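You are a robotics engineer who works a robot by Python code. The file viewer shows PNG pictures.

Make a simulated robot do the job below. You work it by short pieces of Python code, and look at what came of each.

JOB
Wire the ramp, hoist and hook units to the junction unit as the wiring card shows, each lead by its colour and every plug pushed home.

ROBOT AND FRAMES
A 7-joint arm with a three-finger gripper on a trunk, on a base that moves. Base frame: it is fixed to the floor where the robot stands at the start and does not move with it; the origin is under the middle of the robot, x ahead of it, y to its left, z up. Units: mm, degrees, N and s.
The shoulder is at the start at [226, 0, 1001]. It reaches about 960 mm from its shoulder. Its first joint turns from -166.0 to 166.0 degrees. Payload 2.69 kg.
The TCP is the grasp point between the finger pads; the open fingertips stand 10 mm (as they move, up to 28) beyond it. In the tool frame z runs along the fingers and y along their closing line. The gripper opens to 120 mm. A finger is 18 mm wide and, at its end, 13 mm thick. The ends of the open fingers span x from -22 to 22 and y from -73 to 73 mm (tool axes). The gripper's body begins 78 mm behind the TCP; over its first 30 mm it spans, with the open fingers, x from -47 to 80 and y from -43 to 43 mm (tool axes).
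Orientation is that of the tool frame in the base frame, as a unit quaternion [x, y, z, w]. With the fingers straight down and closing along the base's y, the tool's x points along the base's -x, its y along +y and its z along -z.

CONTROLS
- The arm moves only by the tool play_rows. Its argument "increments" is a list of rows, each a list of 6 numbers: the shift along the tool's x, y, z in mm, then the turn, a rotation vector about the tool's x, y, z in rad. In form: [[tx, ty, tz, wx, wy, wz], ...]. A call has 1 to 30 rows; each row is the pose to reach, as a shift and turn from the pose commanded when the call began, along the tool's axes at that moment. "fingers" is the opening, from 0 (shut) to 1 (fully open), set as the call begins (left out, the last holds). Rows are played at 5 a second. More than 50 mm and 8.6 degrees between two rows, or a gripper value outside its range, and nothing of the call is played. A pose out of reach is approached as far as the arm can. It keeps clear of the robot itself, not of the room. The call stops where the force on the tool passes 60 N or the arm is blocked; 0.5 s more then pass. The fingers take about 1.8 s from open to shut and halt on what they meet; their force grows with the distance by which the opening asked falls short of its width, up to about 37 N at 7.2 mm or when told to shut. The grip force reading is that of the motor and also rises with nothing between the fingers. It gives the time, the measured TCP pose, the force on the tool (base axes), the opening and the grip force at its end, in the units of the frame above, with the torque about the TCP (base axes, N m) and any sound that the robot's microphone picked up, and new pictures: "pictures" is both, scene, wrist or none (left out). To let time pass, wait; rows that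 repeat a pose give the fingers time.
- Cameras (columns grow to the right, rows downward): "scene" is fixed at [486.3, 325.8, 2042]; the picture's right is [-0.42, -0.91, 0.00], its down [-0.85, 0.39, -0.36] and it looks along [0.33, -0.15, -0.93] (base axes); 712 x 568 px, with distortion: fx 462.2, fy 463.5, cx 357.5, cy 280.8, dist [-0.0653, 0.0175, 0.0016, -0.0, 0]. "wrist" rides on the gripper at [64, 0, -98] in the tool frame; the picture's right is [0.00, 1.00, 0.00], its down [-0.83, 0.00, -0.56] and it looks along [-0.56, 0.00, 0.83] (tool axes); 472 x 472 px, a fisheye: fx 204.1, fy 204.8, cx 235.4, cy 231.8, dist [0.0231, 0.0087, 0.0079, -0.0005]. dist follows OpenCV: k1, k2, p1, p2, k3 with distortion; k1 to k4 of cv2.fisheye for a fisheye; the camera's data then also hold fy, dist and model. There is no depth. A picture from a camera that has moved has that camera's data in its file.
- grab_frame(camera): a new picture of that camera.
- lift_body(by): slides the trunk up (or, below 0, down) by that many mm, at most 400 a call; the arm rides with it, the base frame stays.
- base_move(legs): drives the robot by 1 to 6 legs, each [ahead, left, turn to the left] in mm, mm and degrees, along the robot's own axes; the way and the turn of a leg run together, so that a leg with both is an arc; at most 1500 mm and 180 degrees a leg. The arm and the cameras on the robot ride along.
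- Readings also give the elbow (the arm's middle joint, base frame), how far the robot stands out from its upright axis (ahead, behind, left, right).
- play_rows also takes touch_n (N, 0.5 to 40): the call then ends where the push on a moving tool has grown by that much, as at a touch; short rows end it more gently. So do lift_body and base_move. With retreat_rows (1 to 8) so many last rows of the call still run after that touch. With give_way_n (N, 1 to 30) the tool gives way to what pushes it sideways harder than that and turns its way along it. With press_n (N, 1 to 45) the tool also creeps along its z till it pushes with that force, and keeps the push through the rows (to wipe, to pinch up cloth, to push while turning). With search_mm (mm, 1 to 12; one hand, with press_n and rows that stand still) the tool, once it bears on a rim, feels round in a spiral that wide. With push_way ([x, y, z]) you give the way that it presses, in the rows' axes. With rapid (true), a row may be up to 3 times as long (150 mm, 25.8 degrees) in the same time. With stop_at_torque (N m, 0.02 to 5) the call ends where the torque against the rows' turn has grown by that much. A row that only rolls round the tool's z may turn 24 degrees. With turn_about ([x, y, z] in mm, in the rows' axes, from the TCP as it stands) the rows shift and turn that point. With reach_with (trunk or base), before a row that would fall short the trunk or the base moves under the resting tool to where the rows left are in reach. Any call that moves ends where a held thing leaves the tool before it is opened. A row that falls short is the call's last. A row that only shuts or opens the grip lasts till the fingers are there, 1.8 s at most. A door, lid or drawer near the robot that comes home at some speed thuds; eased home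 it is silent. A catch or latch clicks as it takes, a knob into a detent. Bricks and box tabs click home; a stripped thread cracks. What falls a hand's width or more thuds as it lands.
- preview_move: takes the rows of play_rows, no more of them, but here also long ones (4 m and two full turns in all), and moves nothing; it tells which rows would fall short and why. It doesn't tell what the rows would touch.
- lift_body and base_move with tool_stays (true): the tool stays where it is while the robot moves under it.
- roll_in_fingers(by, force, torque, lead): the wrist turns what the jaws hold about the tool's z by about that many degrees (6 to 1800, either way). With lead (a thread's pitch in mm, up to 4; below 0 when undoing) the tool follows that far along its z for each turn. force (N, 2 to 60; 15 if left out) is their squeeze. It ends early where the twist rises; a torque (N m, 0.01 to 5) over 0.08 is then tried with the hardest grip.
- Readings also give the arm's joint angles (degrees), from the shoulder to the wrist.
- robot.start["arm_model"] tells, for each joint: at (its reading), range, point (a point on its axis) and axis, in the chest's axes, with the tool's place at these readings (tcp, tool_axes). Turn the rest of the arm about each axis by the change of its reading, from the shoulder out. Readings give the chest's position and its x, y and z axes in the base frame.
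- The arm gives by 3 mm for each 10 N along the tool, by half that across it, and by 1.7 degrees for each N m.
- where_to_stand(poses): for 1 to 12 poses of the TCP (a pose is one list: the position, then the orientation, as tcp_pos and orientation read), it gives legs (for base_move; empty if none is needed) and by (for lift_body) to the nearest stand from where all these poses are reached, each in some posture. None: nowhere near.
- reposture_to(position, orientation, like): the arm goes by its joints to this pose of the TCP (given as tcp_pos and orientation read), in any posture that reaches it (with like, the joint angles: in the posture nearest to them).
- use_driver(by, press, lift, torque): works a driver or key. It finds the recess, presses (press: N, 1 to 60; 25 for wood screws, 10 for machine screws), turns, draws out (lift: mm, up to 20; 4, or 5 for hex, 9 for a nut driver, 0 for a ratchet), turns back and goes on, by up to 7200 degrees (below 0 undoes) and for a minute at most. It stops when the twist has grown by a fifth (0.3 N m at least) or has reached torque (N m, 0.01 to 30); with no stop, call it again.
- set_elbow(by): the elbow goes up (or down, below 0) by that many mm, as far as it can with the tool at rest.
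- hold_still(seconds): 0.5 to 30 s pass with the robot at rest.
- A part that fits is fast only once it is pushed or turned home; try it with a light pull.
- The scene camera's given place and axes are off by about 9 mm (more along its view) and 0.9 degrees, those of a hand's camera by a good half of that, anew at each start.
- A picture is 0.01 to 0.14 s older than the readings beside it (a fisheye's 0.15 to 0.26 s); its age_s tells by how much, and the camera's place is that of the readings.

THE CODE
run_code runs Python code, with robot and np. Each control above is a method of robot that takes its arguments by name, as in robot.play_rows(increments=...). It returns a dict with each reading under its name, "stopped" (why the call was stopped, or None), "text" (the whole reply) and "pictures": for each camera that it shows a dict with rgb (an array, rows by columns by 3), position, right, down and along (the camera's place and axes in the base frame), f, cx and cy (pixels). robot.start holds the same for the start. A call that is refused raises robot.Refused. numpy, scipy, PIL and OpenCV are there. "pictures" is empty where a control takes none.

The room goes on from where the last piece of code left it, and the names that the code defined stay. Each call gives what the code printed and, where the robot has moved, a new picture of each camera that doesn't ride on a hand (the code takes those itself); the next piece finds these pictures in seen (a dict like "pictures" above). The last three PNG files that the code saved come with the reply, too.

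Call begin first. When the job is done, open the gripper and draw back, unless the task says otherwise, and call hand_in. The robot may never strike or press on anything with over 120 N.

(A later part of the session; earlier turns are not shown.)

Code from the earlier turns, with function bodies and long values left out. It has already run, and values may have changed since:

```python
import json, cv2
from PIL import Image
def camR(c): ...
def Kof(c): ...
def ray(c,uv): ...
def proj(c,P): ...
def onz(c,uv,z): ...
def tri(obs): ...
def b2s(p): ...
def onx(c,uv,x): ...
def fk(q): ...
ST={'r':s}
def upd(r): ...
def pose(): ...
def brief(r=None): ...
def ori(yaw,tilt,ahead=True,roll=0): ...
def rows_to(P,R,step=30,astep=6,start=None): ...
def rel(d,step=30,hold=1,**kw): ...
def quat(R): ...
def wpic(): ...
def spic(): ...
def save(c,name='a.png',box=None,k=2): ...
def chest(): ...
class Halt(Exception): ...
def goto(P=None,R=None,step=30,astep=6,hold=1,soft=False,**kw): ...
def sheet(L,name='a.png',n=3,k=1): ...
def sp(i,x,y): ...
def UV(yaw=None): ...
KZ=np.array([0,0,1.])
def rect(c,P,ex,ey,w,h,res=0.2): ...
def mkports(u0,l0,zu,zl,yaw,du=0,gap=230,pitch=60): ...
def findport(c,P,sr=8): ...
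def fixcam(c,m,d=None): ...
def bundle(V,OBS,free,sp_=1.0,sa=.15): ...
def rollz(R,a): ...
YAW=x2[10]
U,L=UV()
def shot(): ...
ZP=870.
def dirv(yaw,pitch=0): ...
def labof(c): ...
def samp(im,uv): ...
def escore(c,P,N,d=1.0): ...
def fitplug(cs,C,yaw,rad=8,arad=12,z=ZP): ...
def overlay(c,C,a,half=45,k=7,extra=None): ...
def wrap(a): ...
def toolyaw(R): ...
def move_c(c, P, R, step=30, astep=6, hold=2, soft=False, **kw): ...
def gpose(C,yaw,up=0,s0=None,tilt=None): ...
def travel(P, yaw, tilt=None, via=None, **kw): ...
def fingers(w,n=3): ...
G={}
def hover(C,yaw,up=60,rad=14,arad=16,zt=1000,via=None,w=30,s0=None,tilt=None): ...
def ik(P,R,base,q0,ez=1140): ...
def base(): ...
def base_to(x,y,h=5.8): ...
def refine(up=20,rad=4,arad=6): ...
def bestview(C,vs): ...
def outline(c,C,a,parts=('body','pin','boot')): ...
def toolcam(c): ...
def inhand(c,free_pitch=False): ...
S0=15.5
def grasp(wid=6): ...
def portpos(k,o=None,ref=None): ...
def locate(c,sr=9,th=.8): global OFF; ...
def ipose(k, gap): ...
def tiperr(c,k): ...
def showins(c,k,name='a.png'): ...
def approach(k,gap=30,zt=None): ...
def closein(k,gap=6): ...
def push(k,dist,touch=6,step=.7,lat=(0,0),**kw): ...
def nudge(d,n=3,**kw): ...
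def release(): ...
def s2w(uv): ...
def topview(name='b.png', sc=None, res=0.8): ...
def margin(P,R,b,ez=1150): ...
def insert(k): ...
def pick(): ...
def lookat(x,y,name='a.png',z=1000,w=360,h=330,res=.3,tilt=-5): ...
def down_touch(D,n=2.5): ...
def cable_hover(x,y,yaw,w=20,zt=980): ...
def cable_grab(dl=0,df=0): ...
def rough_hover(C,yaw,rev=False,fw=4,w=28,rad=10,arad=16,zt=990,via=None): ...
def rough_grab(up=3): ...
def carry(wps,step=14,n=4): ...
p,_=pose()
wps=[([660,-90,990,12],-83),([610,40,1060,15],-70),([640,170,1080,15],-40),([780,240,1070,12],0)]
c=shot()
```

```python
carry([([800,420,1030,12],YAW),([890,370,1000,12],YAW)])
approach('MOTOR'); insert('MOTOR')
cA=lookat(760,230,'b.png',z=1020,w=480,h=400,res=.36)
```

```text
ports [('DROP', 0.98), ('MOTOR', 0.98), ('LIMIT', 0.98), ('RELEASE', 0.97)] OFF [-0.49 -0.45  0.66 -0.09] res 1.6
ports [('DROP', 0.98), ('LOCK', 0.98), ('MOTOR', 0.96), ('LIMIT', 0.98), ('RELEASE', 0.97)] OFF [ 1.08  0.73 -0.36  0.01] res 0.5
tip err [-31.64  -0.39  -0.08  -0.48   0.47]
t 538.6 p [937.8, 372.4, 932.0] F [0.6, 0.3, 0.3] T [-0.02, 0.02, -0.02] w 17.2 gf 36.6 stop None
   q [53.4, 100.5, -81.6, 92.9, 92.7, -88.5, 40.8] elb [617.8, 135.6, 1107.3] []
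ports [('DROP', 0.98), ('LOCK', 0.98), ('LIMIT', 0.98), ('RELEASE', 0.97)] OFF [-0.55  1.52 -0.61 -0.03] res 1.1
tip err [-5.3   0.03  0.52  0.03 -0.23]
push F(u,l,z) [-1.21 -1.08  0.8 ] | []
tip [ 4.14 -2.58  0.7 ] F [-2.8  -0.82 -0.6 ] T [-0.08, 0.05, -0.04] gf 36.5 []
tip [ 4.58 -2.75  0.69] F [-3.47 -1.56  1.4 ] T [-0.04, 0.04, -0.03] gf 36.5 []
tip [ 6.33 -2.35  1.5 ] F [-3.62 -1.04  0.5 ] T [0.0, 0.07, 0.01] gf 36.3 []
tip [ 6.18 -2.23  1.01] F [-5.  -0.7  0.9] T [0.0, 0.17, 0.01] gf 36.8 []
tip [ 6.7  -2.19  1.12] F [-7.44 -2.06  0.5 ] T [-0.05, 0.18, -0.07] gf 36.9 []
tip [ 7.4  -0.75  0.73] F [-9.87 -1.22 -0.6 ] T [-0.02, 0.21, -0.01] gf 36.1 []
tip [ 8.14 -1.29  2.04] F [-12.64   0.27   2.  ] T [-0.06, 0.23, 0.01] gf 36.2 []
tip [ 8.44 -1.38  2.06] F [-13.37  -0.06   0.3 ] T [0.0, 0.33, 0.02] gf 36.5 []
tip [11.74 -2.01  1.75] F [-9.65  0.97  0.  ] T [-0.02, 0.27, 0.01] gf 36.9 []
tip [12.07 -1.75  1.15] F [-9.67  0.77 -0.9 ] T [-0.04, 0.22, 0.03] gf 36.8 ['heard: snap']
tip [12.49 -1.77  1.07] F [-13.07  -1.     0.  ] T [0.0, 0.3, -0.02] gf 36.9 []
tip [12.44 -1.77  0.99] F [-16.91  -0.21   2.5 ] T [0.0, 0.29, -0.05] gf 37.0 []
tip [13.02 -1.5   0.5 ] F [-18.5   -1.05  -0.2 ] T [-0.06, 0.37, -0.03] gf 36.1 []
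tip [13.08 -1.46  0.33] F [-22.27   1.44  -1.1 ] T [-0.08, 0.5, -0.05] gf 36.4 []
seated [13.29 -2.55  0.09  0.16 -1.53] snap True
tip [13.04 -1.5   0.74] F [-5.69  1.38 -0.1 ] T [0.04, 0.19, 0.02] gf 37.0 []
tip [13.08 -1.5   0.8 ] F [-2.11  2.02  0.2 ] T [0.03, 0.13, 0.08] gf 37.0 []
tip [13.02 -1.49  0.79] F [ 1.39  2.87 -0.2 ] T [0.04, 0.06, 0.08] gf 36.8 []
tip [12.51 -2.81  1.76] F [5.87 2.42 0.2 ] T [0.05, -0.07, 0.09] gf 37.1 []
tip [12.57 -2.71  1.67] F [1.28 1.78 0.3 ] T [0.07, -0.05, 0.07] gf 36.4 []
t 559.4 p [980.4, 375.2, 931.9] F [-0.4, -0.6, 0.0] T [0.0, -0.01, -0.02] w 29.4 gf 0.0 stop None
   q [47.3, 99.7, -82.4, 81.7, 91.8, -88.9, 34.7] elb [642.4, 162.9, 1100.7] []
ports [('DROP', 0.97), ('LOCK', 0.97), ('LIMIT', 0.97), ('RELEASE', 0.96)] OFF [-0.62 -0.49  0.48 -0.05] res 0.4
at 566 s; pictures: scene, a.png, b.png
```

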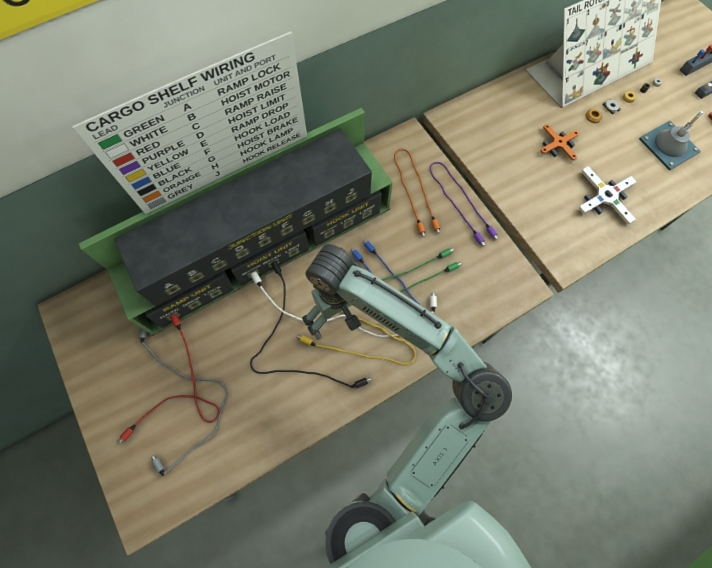

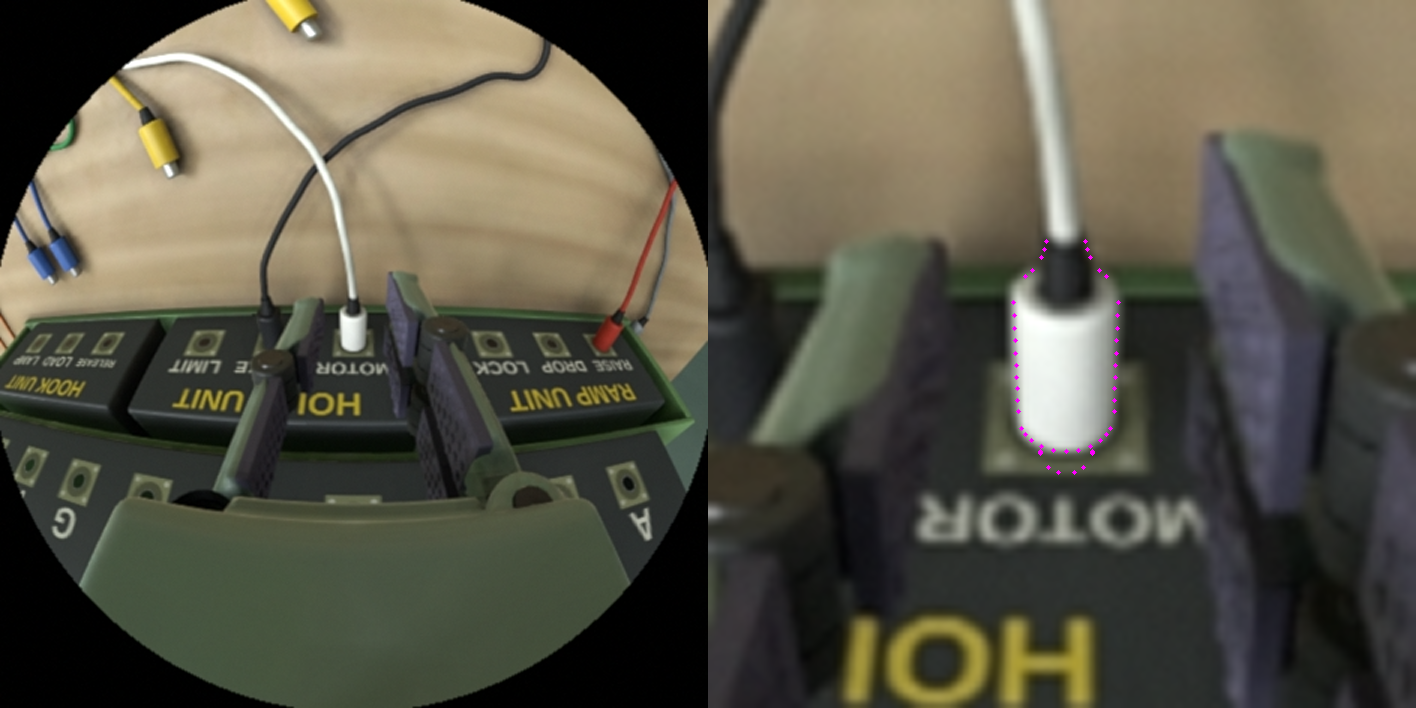

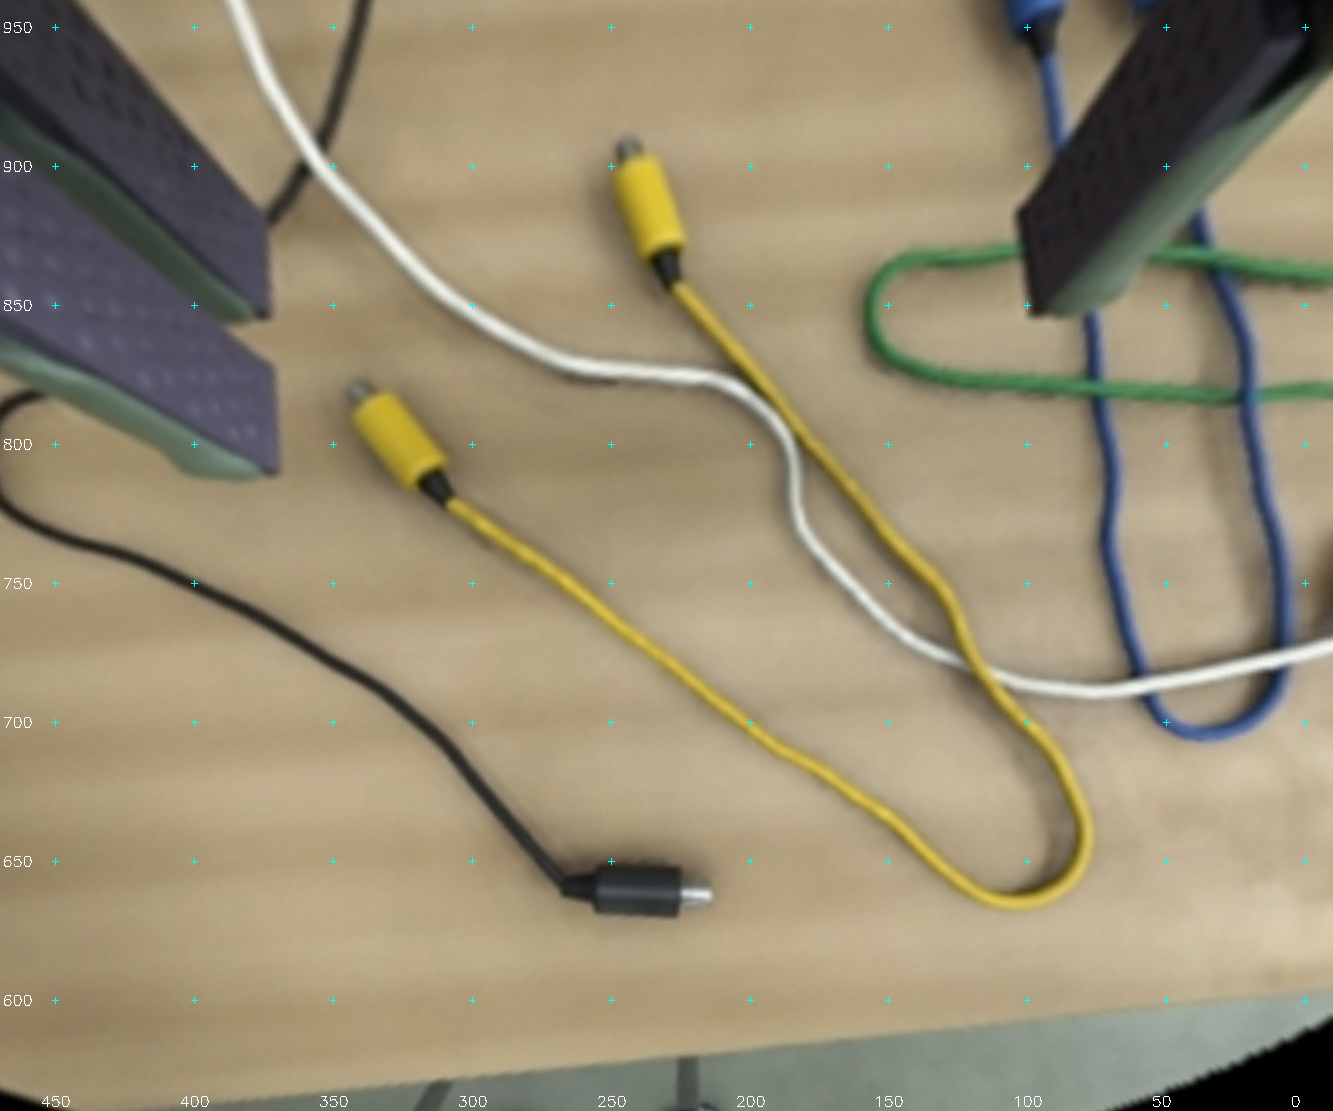

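```python
hover([801,326],40); pick()
carry([([800,340,980,12],35),([880,520,990,12],YAW)])
approach('DROP')
```

```text
plug [796.08 321.26 870.  ] 39.0 8.0
t 569.0 p [789.9, 314.4, 952.9] F [0.7, -0.6, -0.7] T [0.01, 0.0, -0.01] w 30.1 gf 0.1 stop None
   q [77.0, 95.5, -70.5, 117.8, 102.6, -92.6, 9.0] elb [499.1, 42.8, 1086.1] []
plug [798.03 320.89 870.  ] 39.3 7.2
t 570.4 p [782.4, 311.7, 913.8] F [0.1, 0.0, 0.8] T [0.02, 0.01, -0.01] w 30.1 gf 0.2 stop None
   q [78.7, 92.0, -74.3, 121.3, 97.8, -90.4, 10.3] elb [490.7, 37.6, 1059.9] []
t 573.4 p [787.1, 312.5, 894.3] F [0.2, -1.0, -0.8] T [-0.02, 0.02, 0.04] w 30.1 gf 0.1 stop stopped in row 12: the force on the tool changed by as much as was asked; the commanded pose now lies on the row's line, as far along as the tool got
   q [78.9, 90.9, -76.9, 121.8, 95.7, -88.7, 10.1] elb [491.9, 33.9, 1053.4] []
Traceback (most recent call last):
  File "code50", line 2, in <module>
    hover([801,326],40); pick()
                         ~~~~^^
  File "code29", line 39, in pick
    refine(); grasp(); rel([0,0,30],step=10); c3=shot(); brief()
              ~~~~~^^
  File "code24", line 15, in grasp
    save(c1,'a.png'); raise Halt('touched high %.1f vs %.1f'%(z1,P[2]))
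                      ^^^^^^^^^^^^^^^^^^^^^^^^^^^^^^^^^^^^^^^^^^^^^^^^^
Halt: touched high 894.9 vs 893.1
at 574 s; pictures: scene, a.png
```

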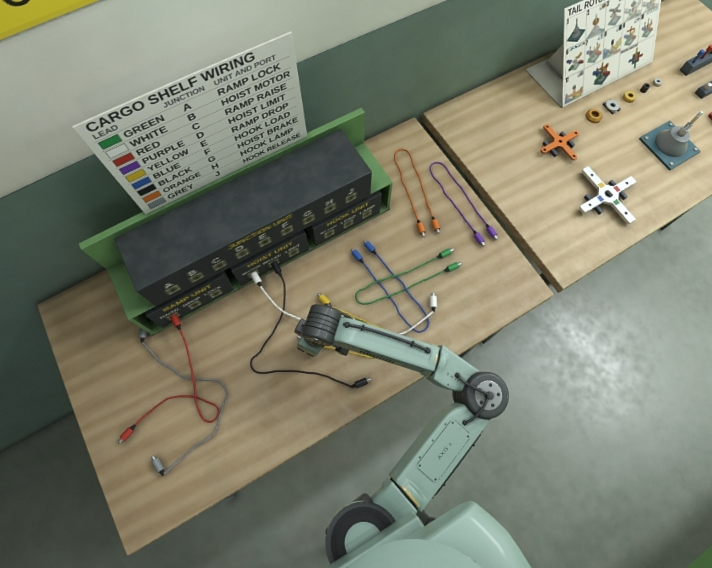

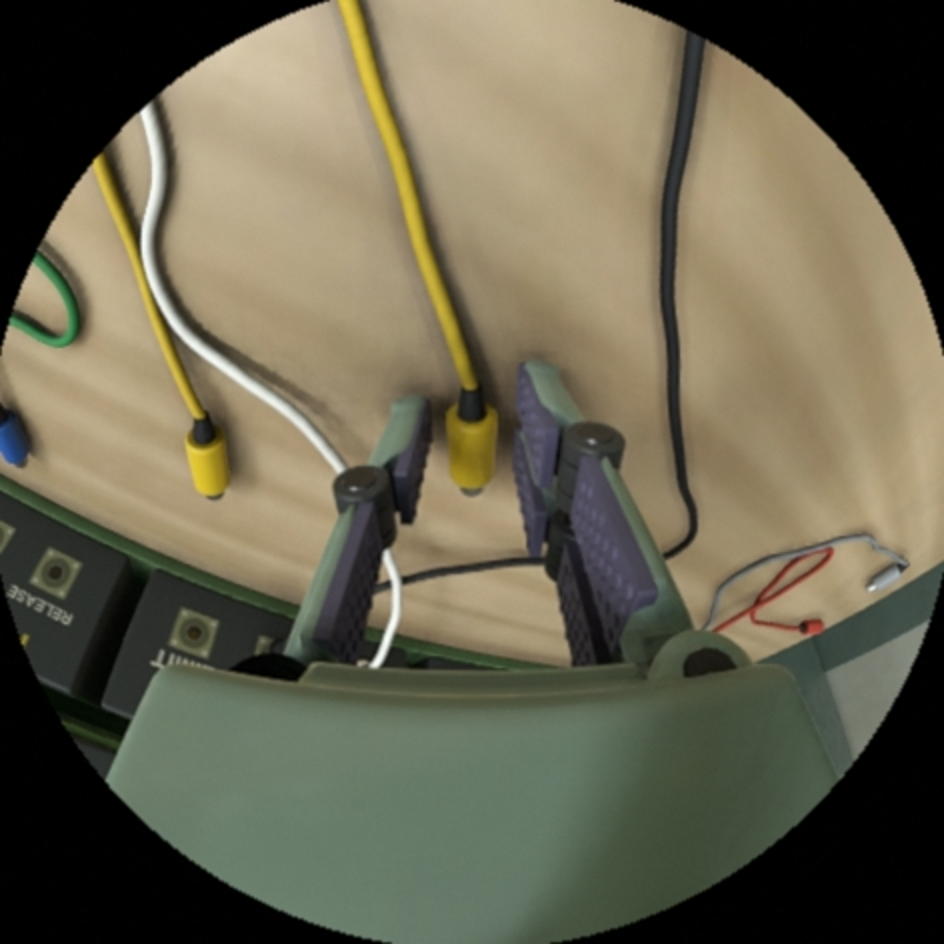

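```python
def grasp2(wid=6):
    P,R=gpose(G['C'],G['yaw'],0,G['s0'],G['tilt'])
    dn=pose()[1].T@np.array([0,0,-1.])
    r=upd(robot.play_rows(increments=[list(map(float,np.r_[dn*d,0,0,0])) for d in np.arange(.5,4.1,.5)],touch_n=2.5))
    c1=shot(); G['c1']=c1; z1=(c1['p'][2]+c1['p2'][2])/2; print('2nd touch z',round(z1,1),r['stopped'] is not None,ST['r']['ft_force'])
    if z1>P[2]+2.6: save(c1,'a.png'); raise Halt('touched high %.1f vs %.1f'%(z1,P[2]))
    r=fingers(wid,4); brief()
    c2=shot(); G['c2']=c2
    zt=np.mean([c1['p'][2],c1['p2'][2],c2['p'][2],c2['p2'][2]]); Rg=c2['R2']
    a=np.cross(Rg[:,1],KZ); a/=np.linalg.norm(a); s0=S0 if G['s0'] is None else G['s0']
    zu=.25*zt+.75*(P[2]-.9)
    G['Ct']=Rg.T@(a*s0+KZ*(ZP-zu)); G['at']=Rg.T@a; G['Ct'][1]=0; G['at'][1]=0
    print('z at grasp',round(zt,1),'Ct',G['Ct'],'at',G['at'])
    if not 16<r['grip_width']<19.5: raise Halt('odd width')
def grasp():
    c=G['c']; P,R=gpose(G['C'],G['yaw'],0,G['s0'],G['tilt'])
    zc=(c['p2'][2]+c['p'][2])/2
    rows=rows_to([P[0],P[1],c['p2'][2]],R,start=(c['p2'],c['R2'])); last=np.array(rows[-1])
    dn=c['R2'].T@np.array([0,0,-1.]); D=zc-P[2]
    dist=list(np.arange(4,D-2,4))+list(np.arange(D-2,D+4.6,.75))
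    rows+=[list(map(float,last+np.r_[dn*d,0,0,0])) for d in dist]
    r=upd(robot.play_rows(increments=rows,touch_n=2.5))
    if r['tcp_pos'][2]>P[2]+4 or 'out of reach' in r['text']:
        brief(); save(shot(),'a.png'); raise Halt('touched high')
    grasp2()
def lift_check():
    rel([0,0,30],step=10); c3=shot()
    o=[inhand(v) for v in (G['c1'],c3)]
    ds=np.average([(x[0]-G['Ct'])@G['at'] for x in o],weights=[1,2]); G['Ct']=G['Ct']+G['at']*ds
    sheet([cv2.resize(x,(360,360)) for x in (o[0][2],o[1][2],c3['rgb'])],'c.png')
def pick():
    refine(); grasp(); lift_check()
grasp2(); lift_check()
carry([([800,340,980,12],35),([880,520,990,12],YAW)])
approach('DROP')
```

```text
2nd touch z 894.4 True [-0.8, -0.1, 0.0]
t 578.7 p [785.3, 311.7, 894.5] F [-0.7, -1.0, 1.6] T [0.03, 0.0, -0.01] w 17.6 gf 37.1 stop None
   q [78.6, 91.2, -76.8, 121.7, 95.7, -89.2, 10.3] elb [492.3, 36.5, 1051.8] []
z at grasp 894.5 Ct [-10.53   0.    25.45] at [-0.98  0.    0.2 ]
in hand ds,dy,dyaw [-1.22 -0.67  0.03] score 6.7
in hand ds,dy,dyaw [-1.83 -0.39 -0.54] score 7.7
ports [('DROP', 0.98)] OFF [-0.58  0.28 -0.02  0.  ] res 0.0
ports [('DROP', 0.94)] OFF [ 0.91 -0.38  0.02  0.  ] res 0.0
tip err [-29.76  -0.31  -0.42  -0.52  -0.49]
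t 596.2 p [925.5, 540.6, 931.1] F [0.7, -0.7, 0.8] T [0.01, 0.02, -0.02] w 17.6 gf 36.5 stop None
   q [33.7, 104.4, -86.4, 88.4, 95.0, -87.5, 55.8] elb [678.5, 235.6, 1130.2] []
at 596 s; pictures: scene, c.png, a.png
```

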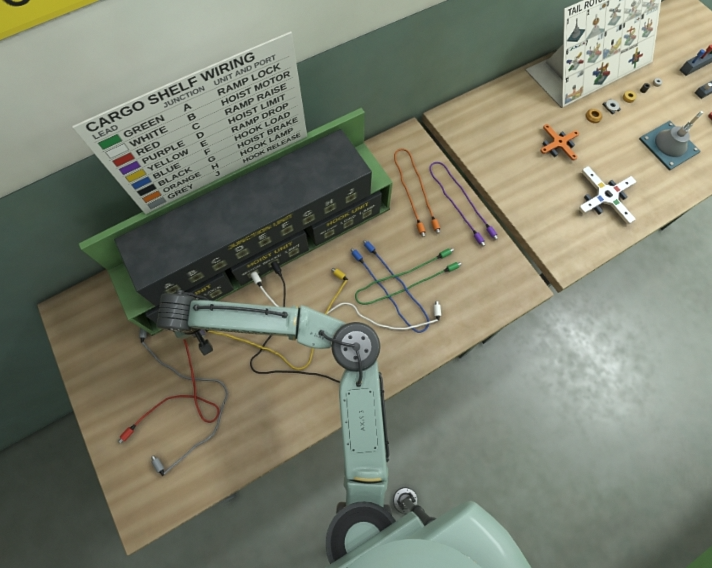

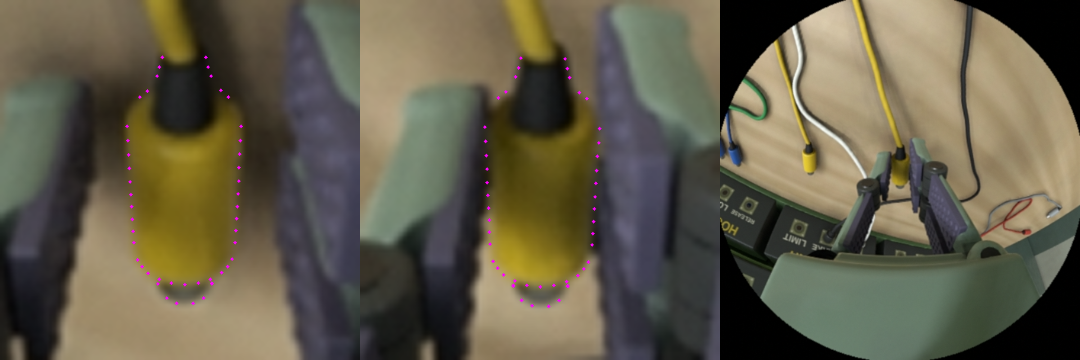

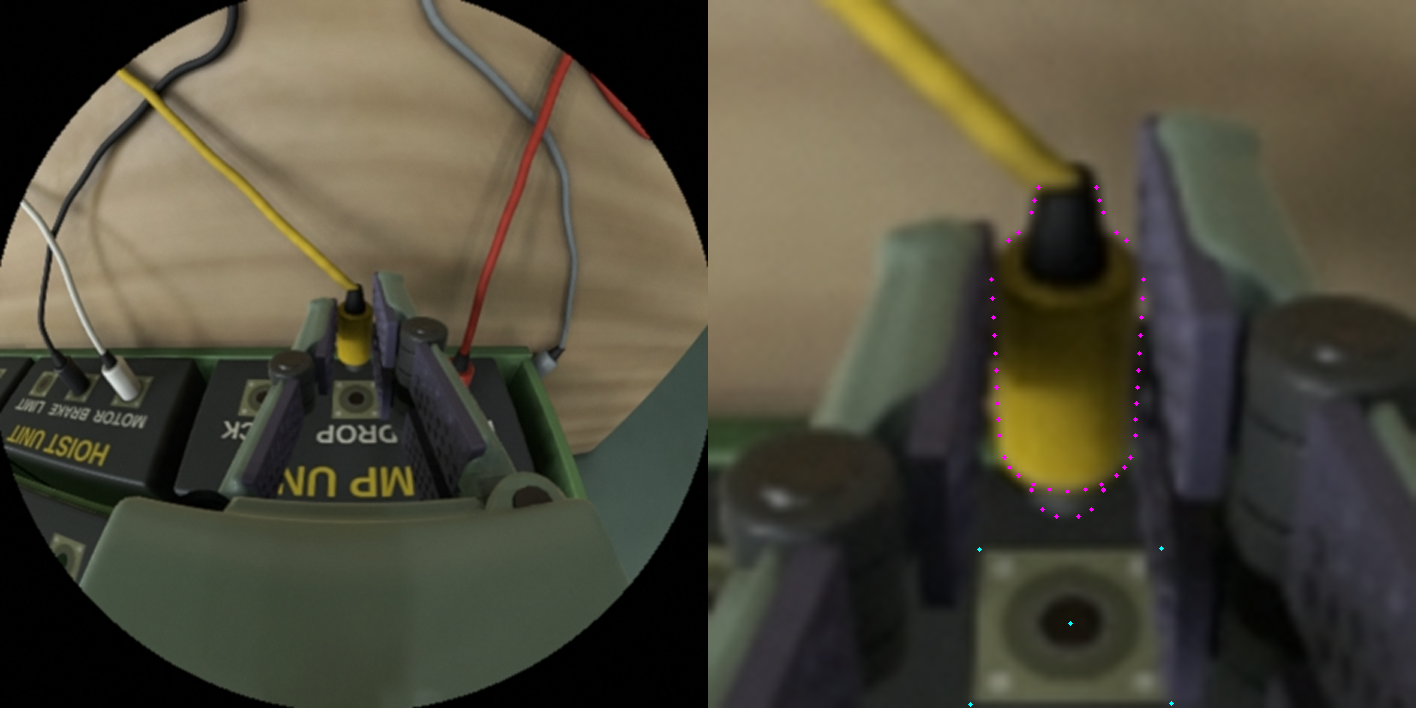

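```python
def closein(k,gap=6):
    move_c(G['c'],*ipose(k,gap),step=5,touch_n=4); c=shot(); ok=locate(c,3,.85); G['c']=c
    e=tiperr(c,k); print('tip err',e)
    if ok is None: e=np.array([-gap,e[1]*.3,e[2]*.3,0,0])
    return e
def insert(k):
    e=closein(k,6)
    if np.hypot(e[1],e[2])>2.5: e=closein(k,6)
    r=push(k,-e[0]+3.5,touch=6,lat=(-e[1],-e[2]+.2))
    finish(k)
import io,contextlib
def finish(k):
    log=[]
    def nd(d):
        with contextlib.redirect_stdout(io.StringIO()): F,x,r=nudge(d)
        log.append('%.1f:%.0f%s'%(x,F[0],'*' if 'snap' in r['text'] else '')); return F,x,r
    F,d,r=nd([0,0,0]); snap=False
    try:
        for i in range(26):
            F,d,r=nd([1.2,np.clip(F[1]*.1,-.4,.4),np.clip(F[2]*.1,-.4,.4)])
            snap|='snap' in r['text']
            if d<2.2 and F[0]<-7: raise Halt('on the rim')
            if F[0]<-(19 if snap else 24): break
        c=shot(); print('seated',tiperr(c,k),'snap',snap,'T',r['wrist_torque']); showins(c,k)
        if not snap: raise Halt('no snap')
        d0=d; F,d,r=nd([F[0]/3.2+1,0,0])
        for i in range(6):
            F,d,r=nd([-1,0,0])
            if F[0]>2.0: break
        if d0-d>2.5: raise Halt('came out')
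        F,d,r=nd([.7,0,0])
    finally: print('depth:force',' '.join(log))
    release(); c=shot(); locate(c); C=portpos(k)-U*15.5
    Image.fromarray(np.hstack([cv2.resize(c['rgb'],(590,590),interpolation=cv2.INTER_CUBIC),overlay(c,C,U,59,5)])).save('a.png')
insert('DROP')
travel([800,-60,1030],-60); topview()
```

```text
no ports seen
tip err [-6.74  1.08  0.4   0.08 -0.19]
push F(u,l,z) [-3.02 -2.01  0.1 ] | []
seated [ 8.52  0.58  1.01  0.31 -0.99] snap True T [-0.07, 0.41, 0.05]
depth:force 0.8:-3 0.5:-4 2.1:-5 2.5:-8 3.1:-8 4.3:-11 4.4:-11 6.9:-10 7.2:-9* 10.1:-11 10.2:-15 10.2:-15 10.3:-19 10.3:-22 10.3:-7 10.2:-4 10.2:-3 10.1:1 9.3:3 9.4:4
t 618.7 p [964.0, 545.5, 939.1] F [-0.2, 0.2, -0.2] T [0.02, 0.0, 0.0] w 29.2 gf 0.1 stop None
   q [29.5, 103.8, -86.9, 79.1, 93.8, -87.6, 49.7] elb [688.3, 267.5, 1124.5] []
no ports seen
at 627 s; pictures: scene, a.png, b.png
```

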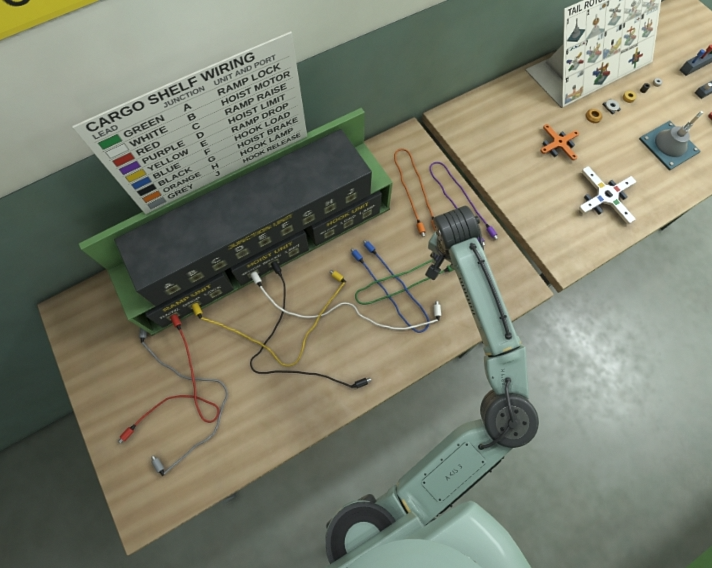

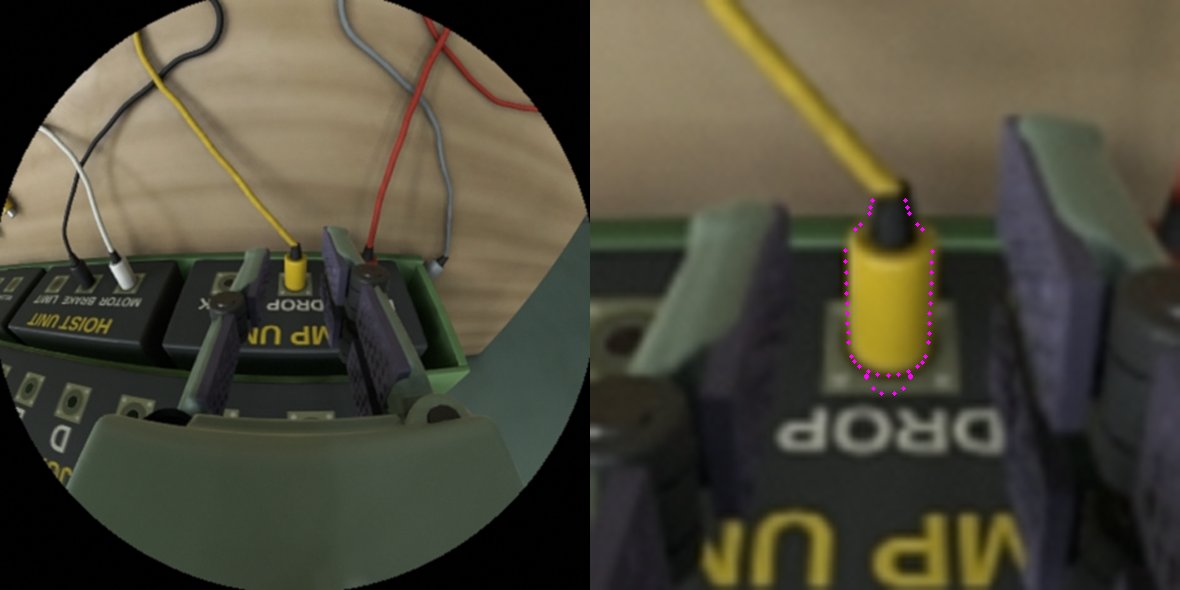

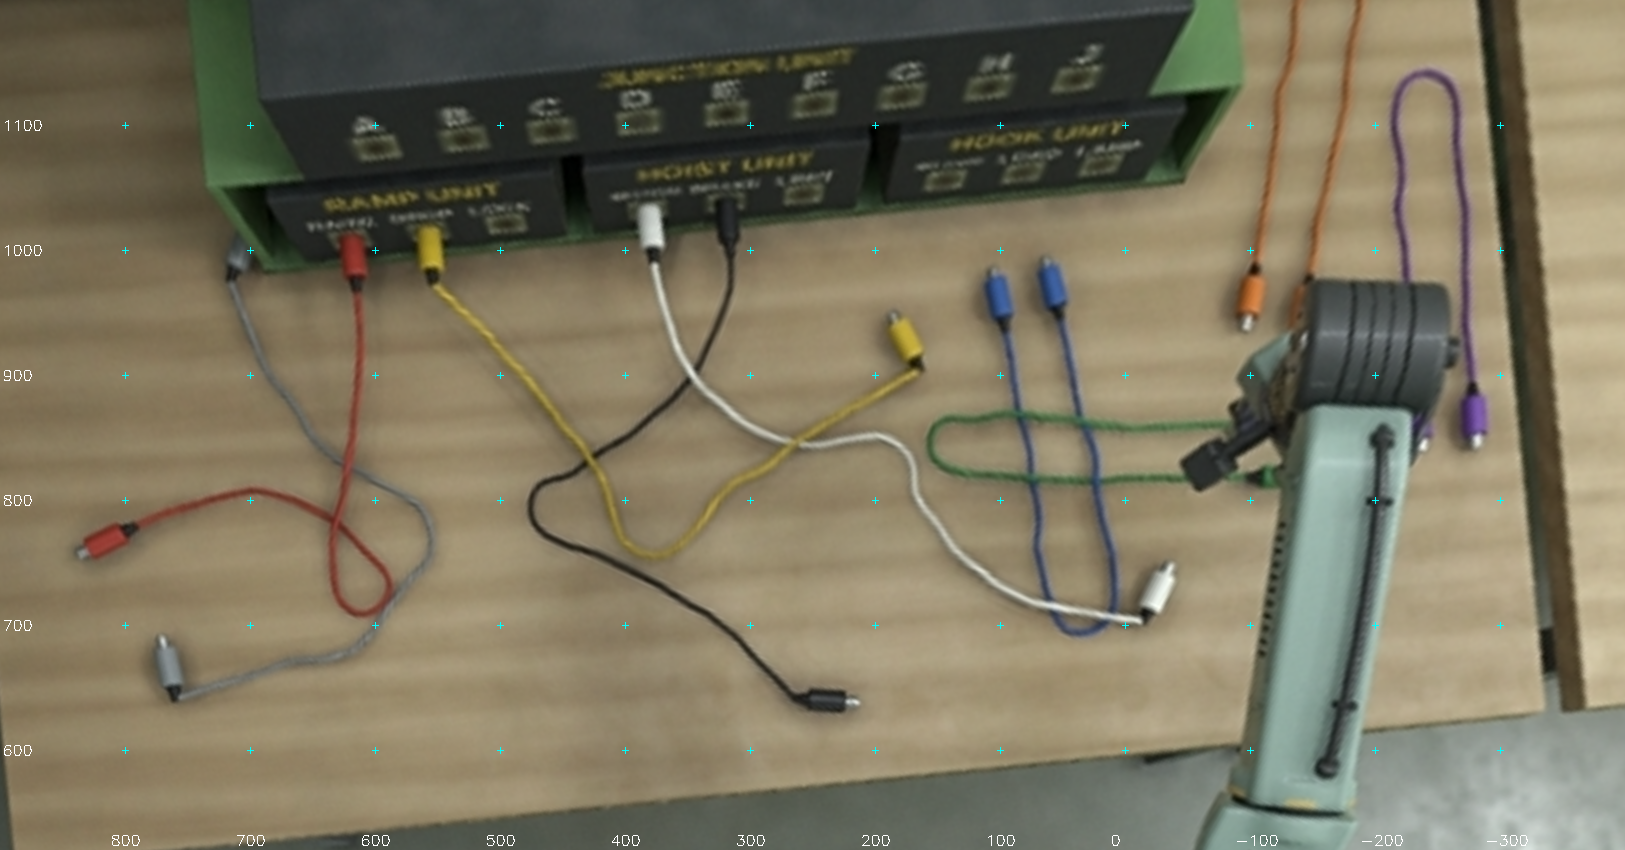

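```python
print(fk([29.5,103.8,-86.9,79.1,93.8,-87.6,49.7])[0],fk([33.7,104.4,-86.4,88.4,95.0,-87.5,55.8])[0])
print(margin(*gpose([864,-127],-90,0),base()),margin(*gpose([864,-127],-90,100),base()))
hover([864,-123],-90,w=28); pick()
carry([([900,-90,980,12],-70),([940,60,1010,12],-20),([925,260,1020,12],YAW),([890,460,1000,12],YAW)])
approach('LOCK')
```

```text
[724.32 114.29 -99.68] [ 685.89  112.83 -106.09]
(np.float64(15.74640378919522), array([  67.44,  111.59, -120.34,   50.75,  114.45,  -78.63,   72.25])) (np.float64(4.843922881453317), array([ 66.05, 109.56, -97.99,  39.84,  97.39, -95.61,  67.93]))
plug [ 863.21 -123.51  870.  ] -86.7 7.7
t 630.6 p [864.6, -106.7, 950.0] F [-1.0, -0.5, 0.0] T [0.0, 0.01, -0.03] w 27.8 gf 0.2 stop None
   q [71.8, 102.9, -88.7, 51.1, 87.4, -95.6, 74.2] elb [526.5, 62.7, 1117.2] []
plug [ 863.08 -122.74  870.  ] -86.2 7.1
t 632.1 p [862.8, -108.2, 916.3] F [0.7, -0.1, 0.2] T [0.01, -0.04, -0.02] w 27.8 gf 0.1 stop None
   q [73.6, 100.8, -90.7, 54.4, 87.8, -92.1, 72.7] elb [518.4, 56.1, 1102.3] []
2nd touch z 892.0 True [0.7, 0.8, 0.6]
t 640.1 p [861.4, -106.7, 894.4] F [-0.9, -0.8, -0.7] T [0.03, 0.0, 0.0] w 18.4 gf 36.8 stop None
   q [74.5, 98.8, -90.6, 56.4, 86.2, -90.9, 73.4] elb [514.6, 50.9, 1092.5] []
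z at grasp 892.9 Ct [-10.53   0.    25.1 ] at [-0.98  0.    0.21]
in hand ds,dy,dyaw [ 0.41  1.27 -0.57] score 7.0
in hand ds,dy,dyaw [-0.02 -0.27 -1.18] score 7.8
ports [('LOCK', 0.98), ('LIMIT', 0.97)] OFF [ 0.76 -1.16 -0.18 -0.05] res 0.2
ports [('LOCK', 0.95), ('LIMIT', 0.96)] OFF [-1.17  0.44  0.66  0.04] res 0.2
tip err [-29.     0.22   1.42   0.01   0.16]
t 673.7 p [929.5, 481.5, 932.6] F [-0.4, -0.5, -0.3] T [-0.04, -0.02, 0.01] w 18.4 gf 36.7 stop None
   q [41.5, 104.7, -85.5, 91.7, 95.3, -86.4, 50.9] elb [655.4, 195.2, 1129.6] []
at 674 s; pictures: scene, c.png, a.png
```

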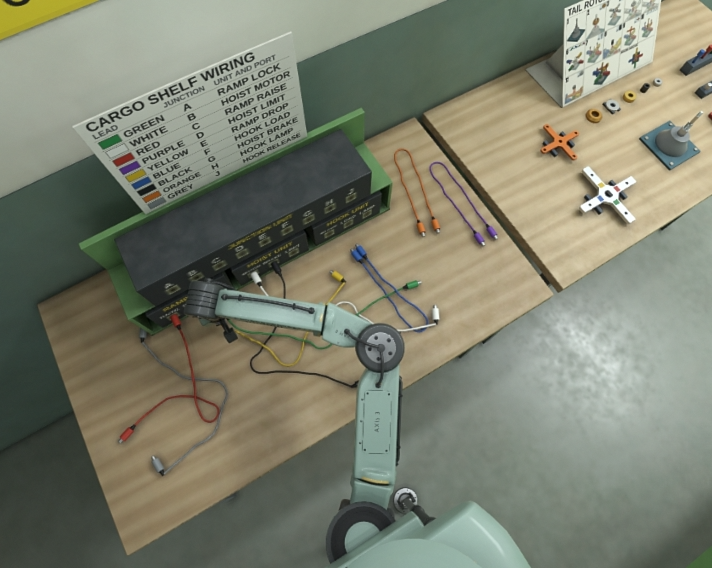

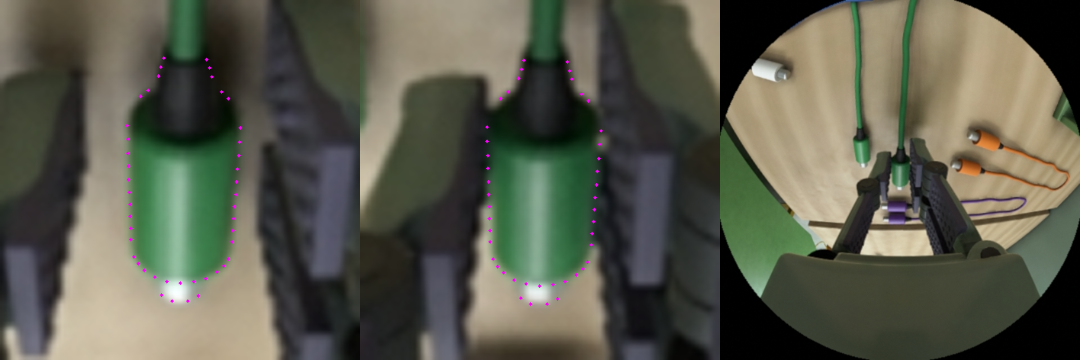

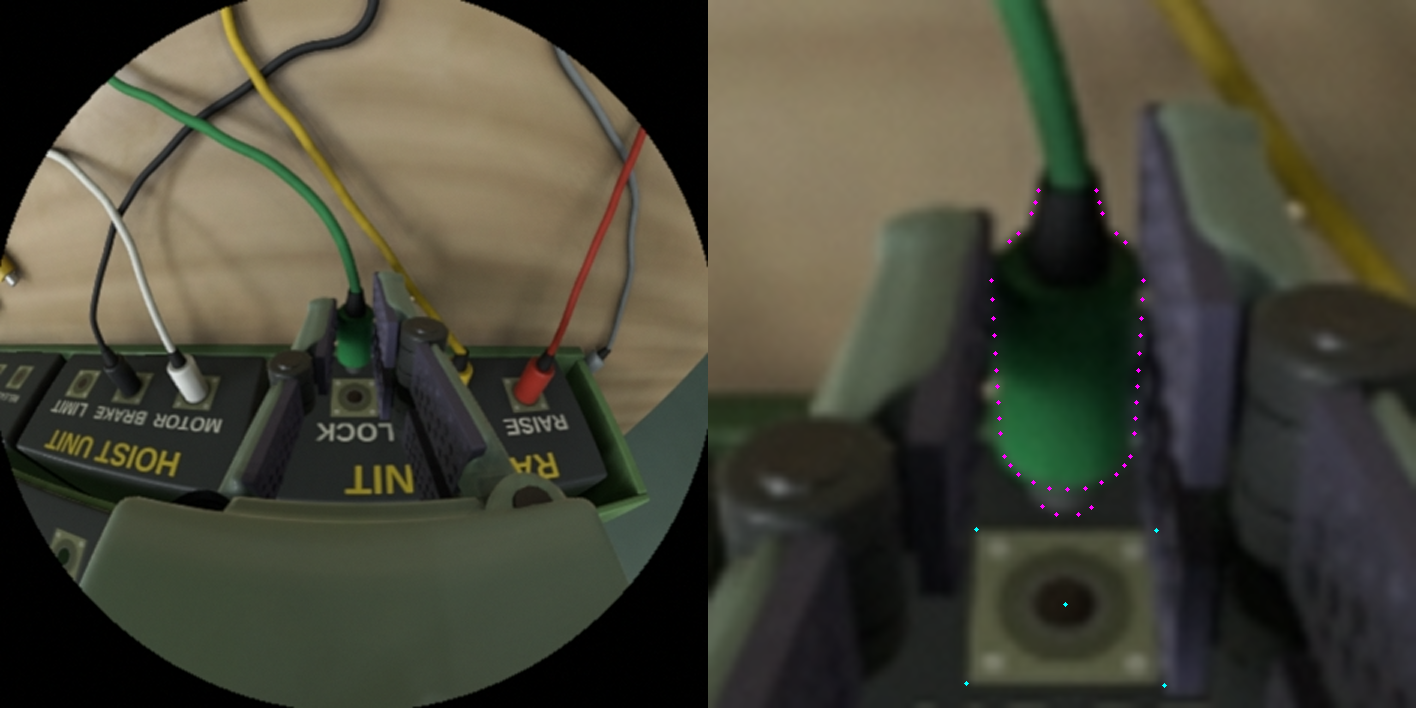

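```python
def finish(k):
    log=[]
    def nd(d):
        with contextlib.redirect_stdout(io.StringIO()): F,x,r=nudge(d)
        log.append('%.1f:%.0f,%.0f,%.0f z%.0f%s|'%(x,F[0],F[1],F[2],r['tcp_pos'][2]%100,'*' if 'snap' in r['text'] else '')); return F,x,r
    F,d,r=nd([0,0,0]); snap=False
    try:
        for i in range(26):
            F,d,r=nd([1.2,np.clip(F[1]*.1,-.4,.4),np.clip(F[2]*.1,-.4,.4)])
            snap|='snap' in r['text']
            if d<1.8 and F[0]<-8: raise Halt('on the rim')
            if F[0]<-(19 if snap else 24): break
        c=shot(); print('seated',tiperr(c,k),'snap',snap,'T',r['wrist_torque'])
        if not snap: showins(c,k); raise Halt('no snap')
        d0=d; F,d,r=nd([F[0]/3.2+1,0,0])
        for i in range(6):
            F,d,r=nd([-1,0,0])
            if F[0]>2.0: break
        if d0-d>2.5: raise Halt('came out')
        F,d,r=nd([.7,0,0])
    finally: print('depth:force',' '.join(log))
    release(); c=shot(); locate(c); C=portpos(k)-U*15.5
    Image.fromarray(np.hstack([cv2.resize(c['rgb'],(590,590),interpolation=cv2.INTER_CUBIC),overlay(c,C,U,59,5)])).save('a.png')
insert('LOCK')
cA=lookat(810,90,'b.png',z=1030,w=500,h=420,res=.38)
```

```text
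ports [('LIMIT', 0.96)] OFF [-0.63  1.27 -0.07 -0.01] res 0.0
tip err [-6.27 -2.94 -0.71  0.06  0.27]
ports [('LIMIT', 0.96)] OFF [ 0.6  -1.17  0.06  0.01] res 0.0
tip err [-7.3   3.1   0.96  0.15  0.09]
push F(u,l,z) [-4.47  1.56 -0.6 ] | []
seated [11.2   1.45  0.22  0.1  -1.18] snap True T [-0.06, 0.49, -0.04]
depth:force 3.0:-4,2,0 z32| 3.5:-4,0,-1 z32| 5.3:-5,-1,-0 z32| 5.5:-7,-1,0 z32| 5.5:-9,0,0 z32| 6.4:-11,0,0 z32| 9.4:-10,2,0 z32| 10.4:-10,0,0 z32*| 10.8:-11,-1,2 z32| 10.9:-13,-1,-0 z32| 12.0:-15,1,-0 z32| 12.0:-20,-1,0 z32| 12.0:-4,3,0 z32| 12.0:-2,3,1 z32| 11.9:1,3,2 z32| 12.0:3,3,1 z32| 12.0:2,2,2 z32|
t 695.2 p [971.1, 484.4, 931.2] F [-0.7, 0.3, -0.2] T [0.0, 0.0, 0.0] w 28.6 gf 0.0 stop None
   q [36.6, 103.0, -86.5, 81.6, 93.9, -87.1, 45.6] elb [676.7, 223.3, 1121.6] []
ports [('F', 0.97), ('LIMIT', 0.96)] OFF [-0.14  0.42  0.72 -0.  ] res 0.5
at 703 s; pictures: scene, a.png, b.png
```

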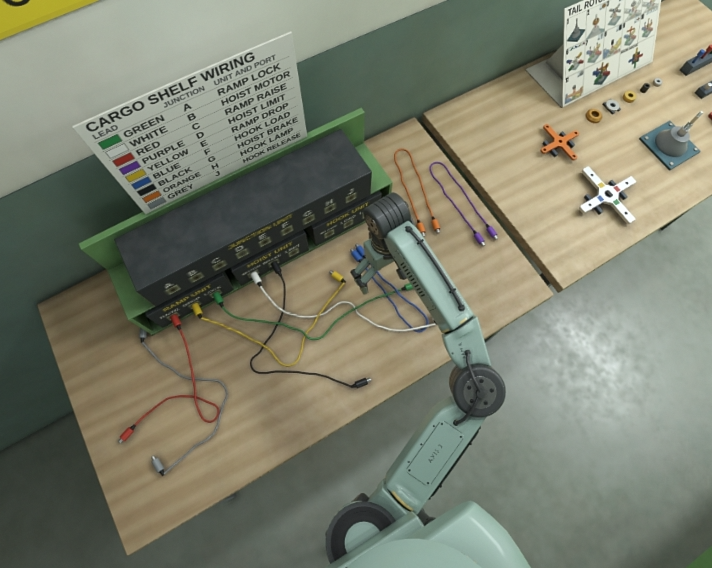

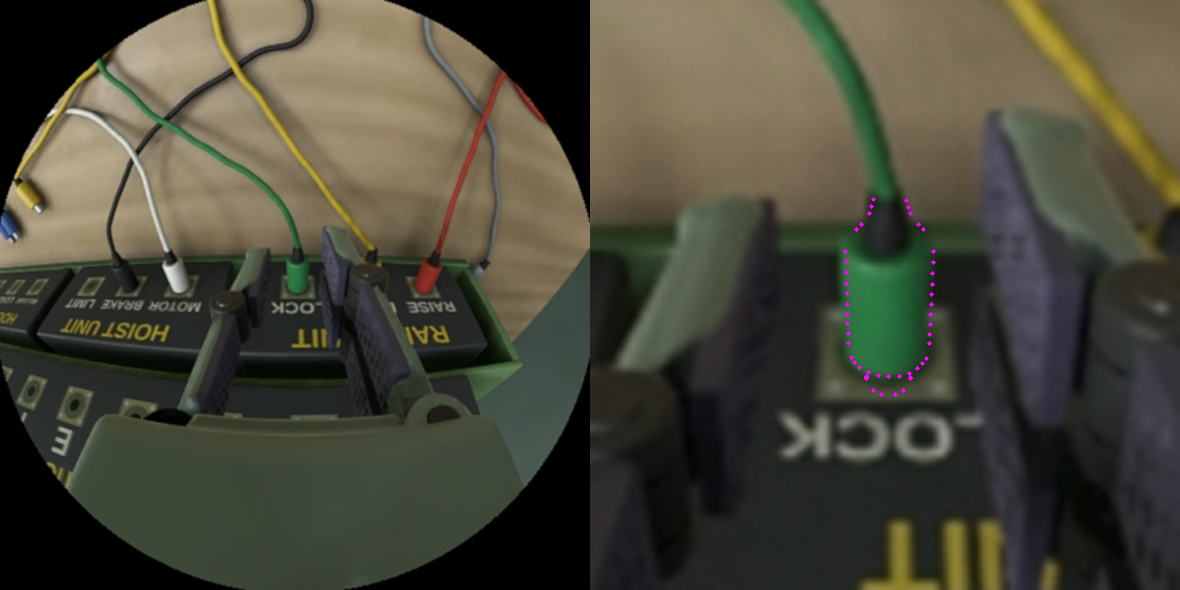

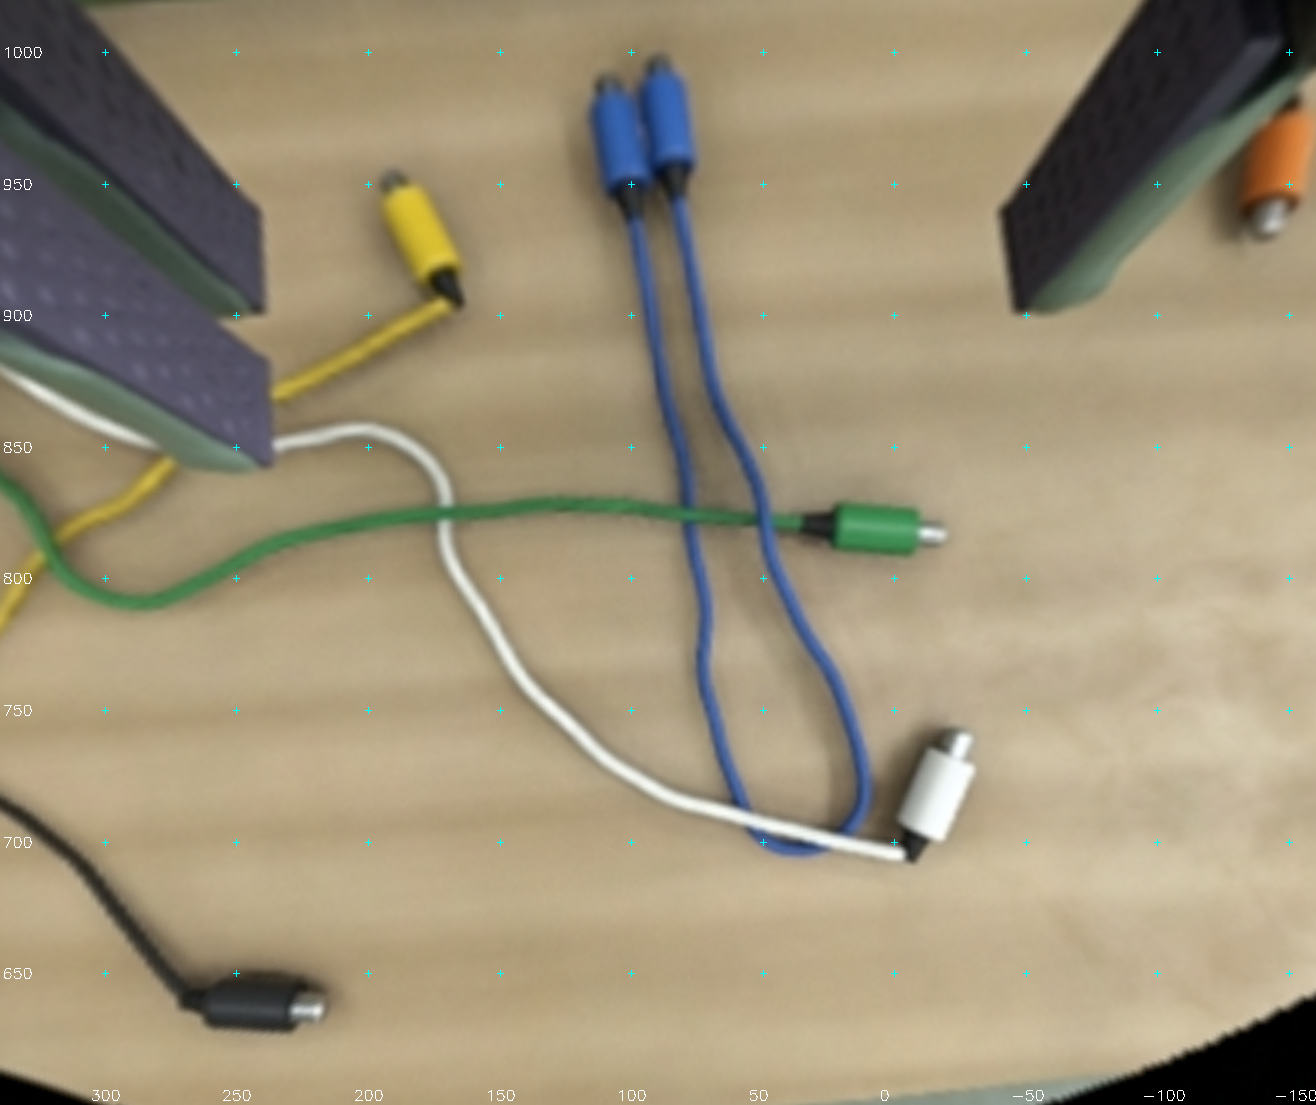

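```python
def setdown(z=893,w=30,up=95):
    p,_=pose(); goto([p[0],p[1],z],step=5,touch_n=3,soft=True); fingers(w); rel([0,0,up],step=15)
rough_hover([718,-17],-22,fw=6); rough_grab(up=5)
carry([([700,0,935],-40),([655,95,925],-115)]); setdown(894)
cable_hover(785,38,25)
```

```text
plug [719.3  -13.63 870.  ] -22.9 5.9
t 706.4 p [726.2, -18.3, 935.6] F [-0.1, 0.4, -0.2] T [0.01, -0.02, 0.01] w 28.0 gf 0.1 stop None
   q [98.6, 101.8, -81.9, 91.1, 101.8, -97.7, 21.8] elb [370.6, 17.5, 1114.9] []
t 710.8 p [724.5, -17.1, 893.4] F [-0.9, 0.2, -0.3] T [0.01, 0.01, 0.0] w 18.4 gf 32.6 stop None
   q [99.5, 98.3, -84.6, 93.6, 98.9, -94.6, 23.7] elb [366.7, 16.6, 1092.2] []
t 729.5 p [783.7, 39.0, 915.9] F [0.5, 0.1, -0.6] T [-0.01, -0.01, 0.0] w 19.8 gf 0.0 stop None
   q [89.4, 97.6, -80.9, 91.2, 97.7, -98.9, -16.4] elb [426.0, 20.7, 1091.5] []
at 730 s; pictures: scene, a.png
```

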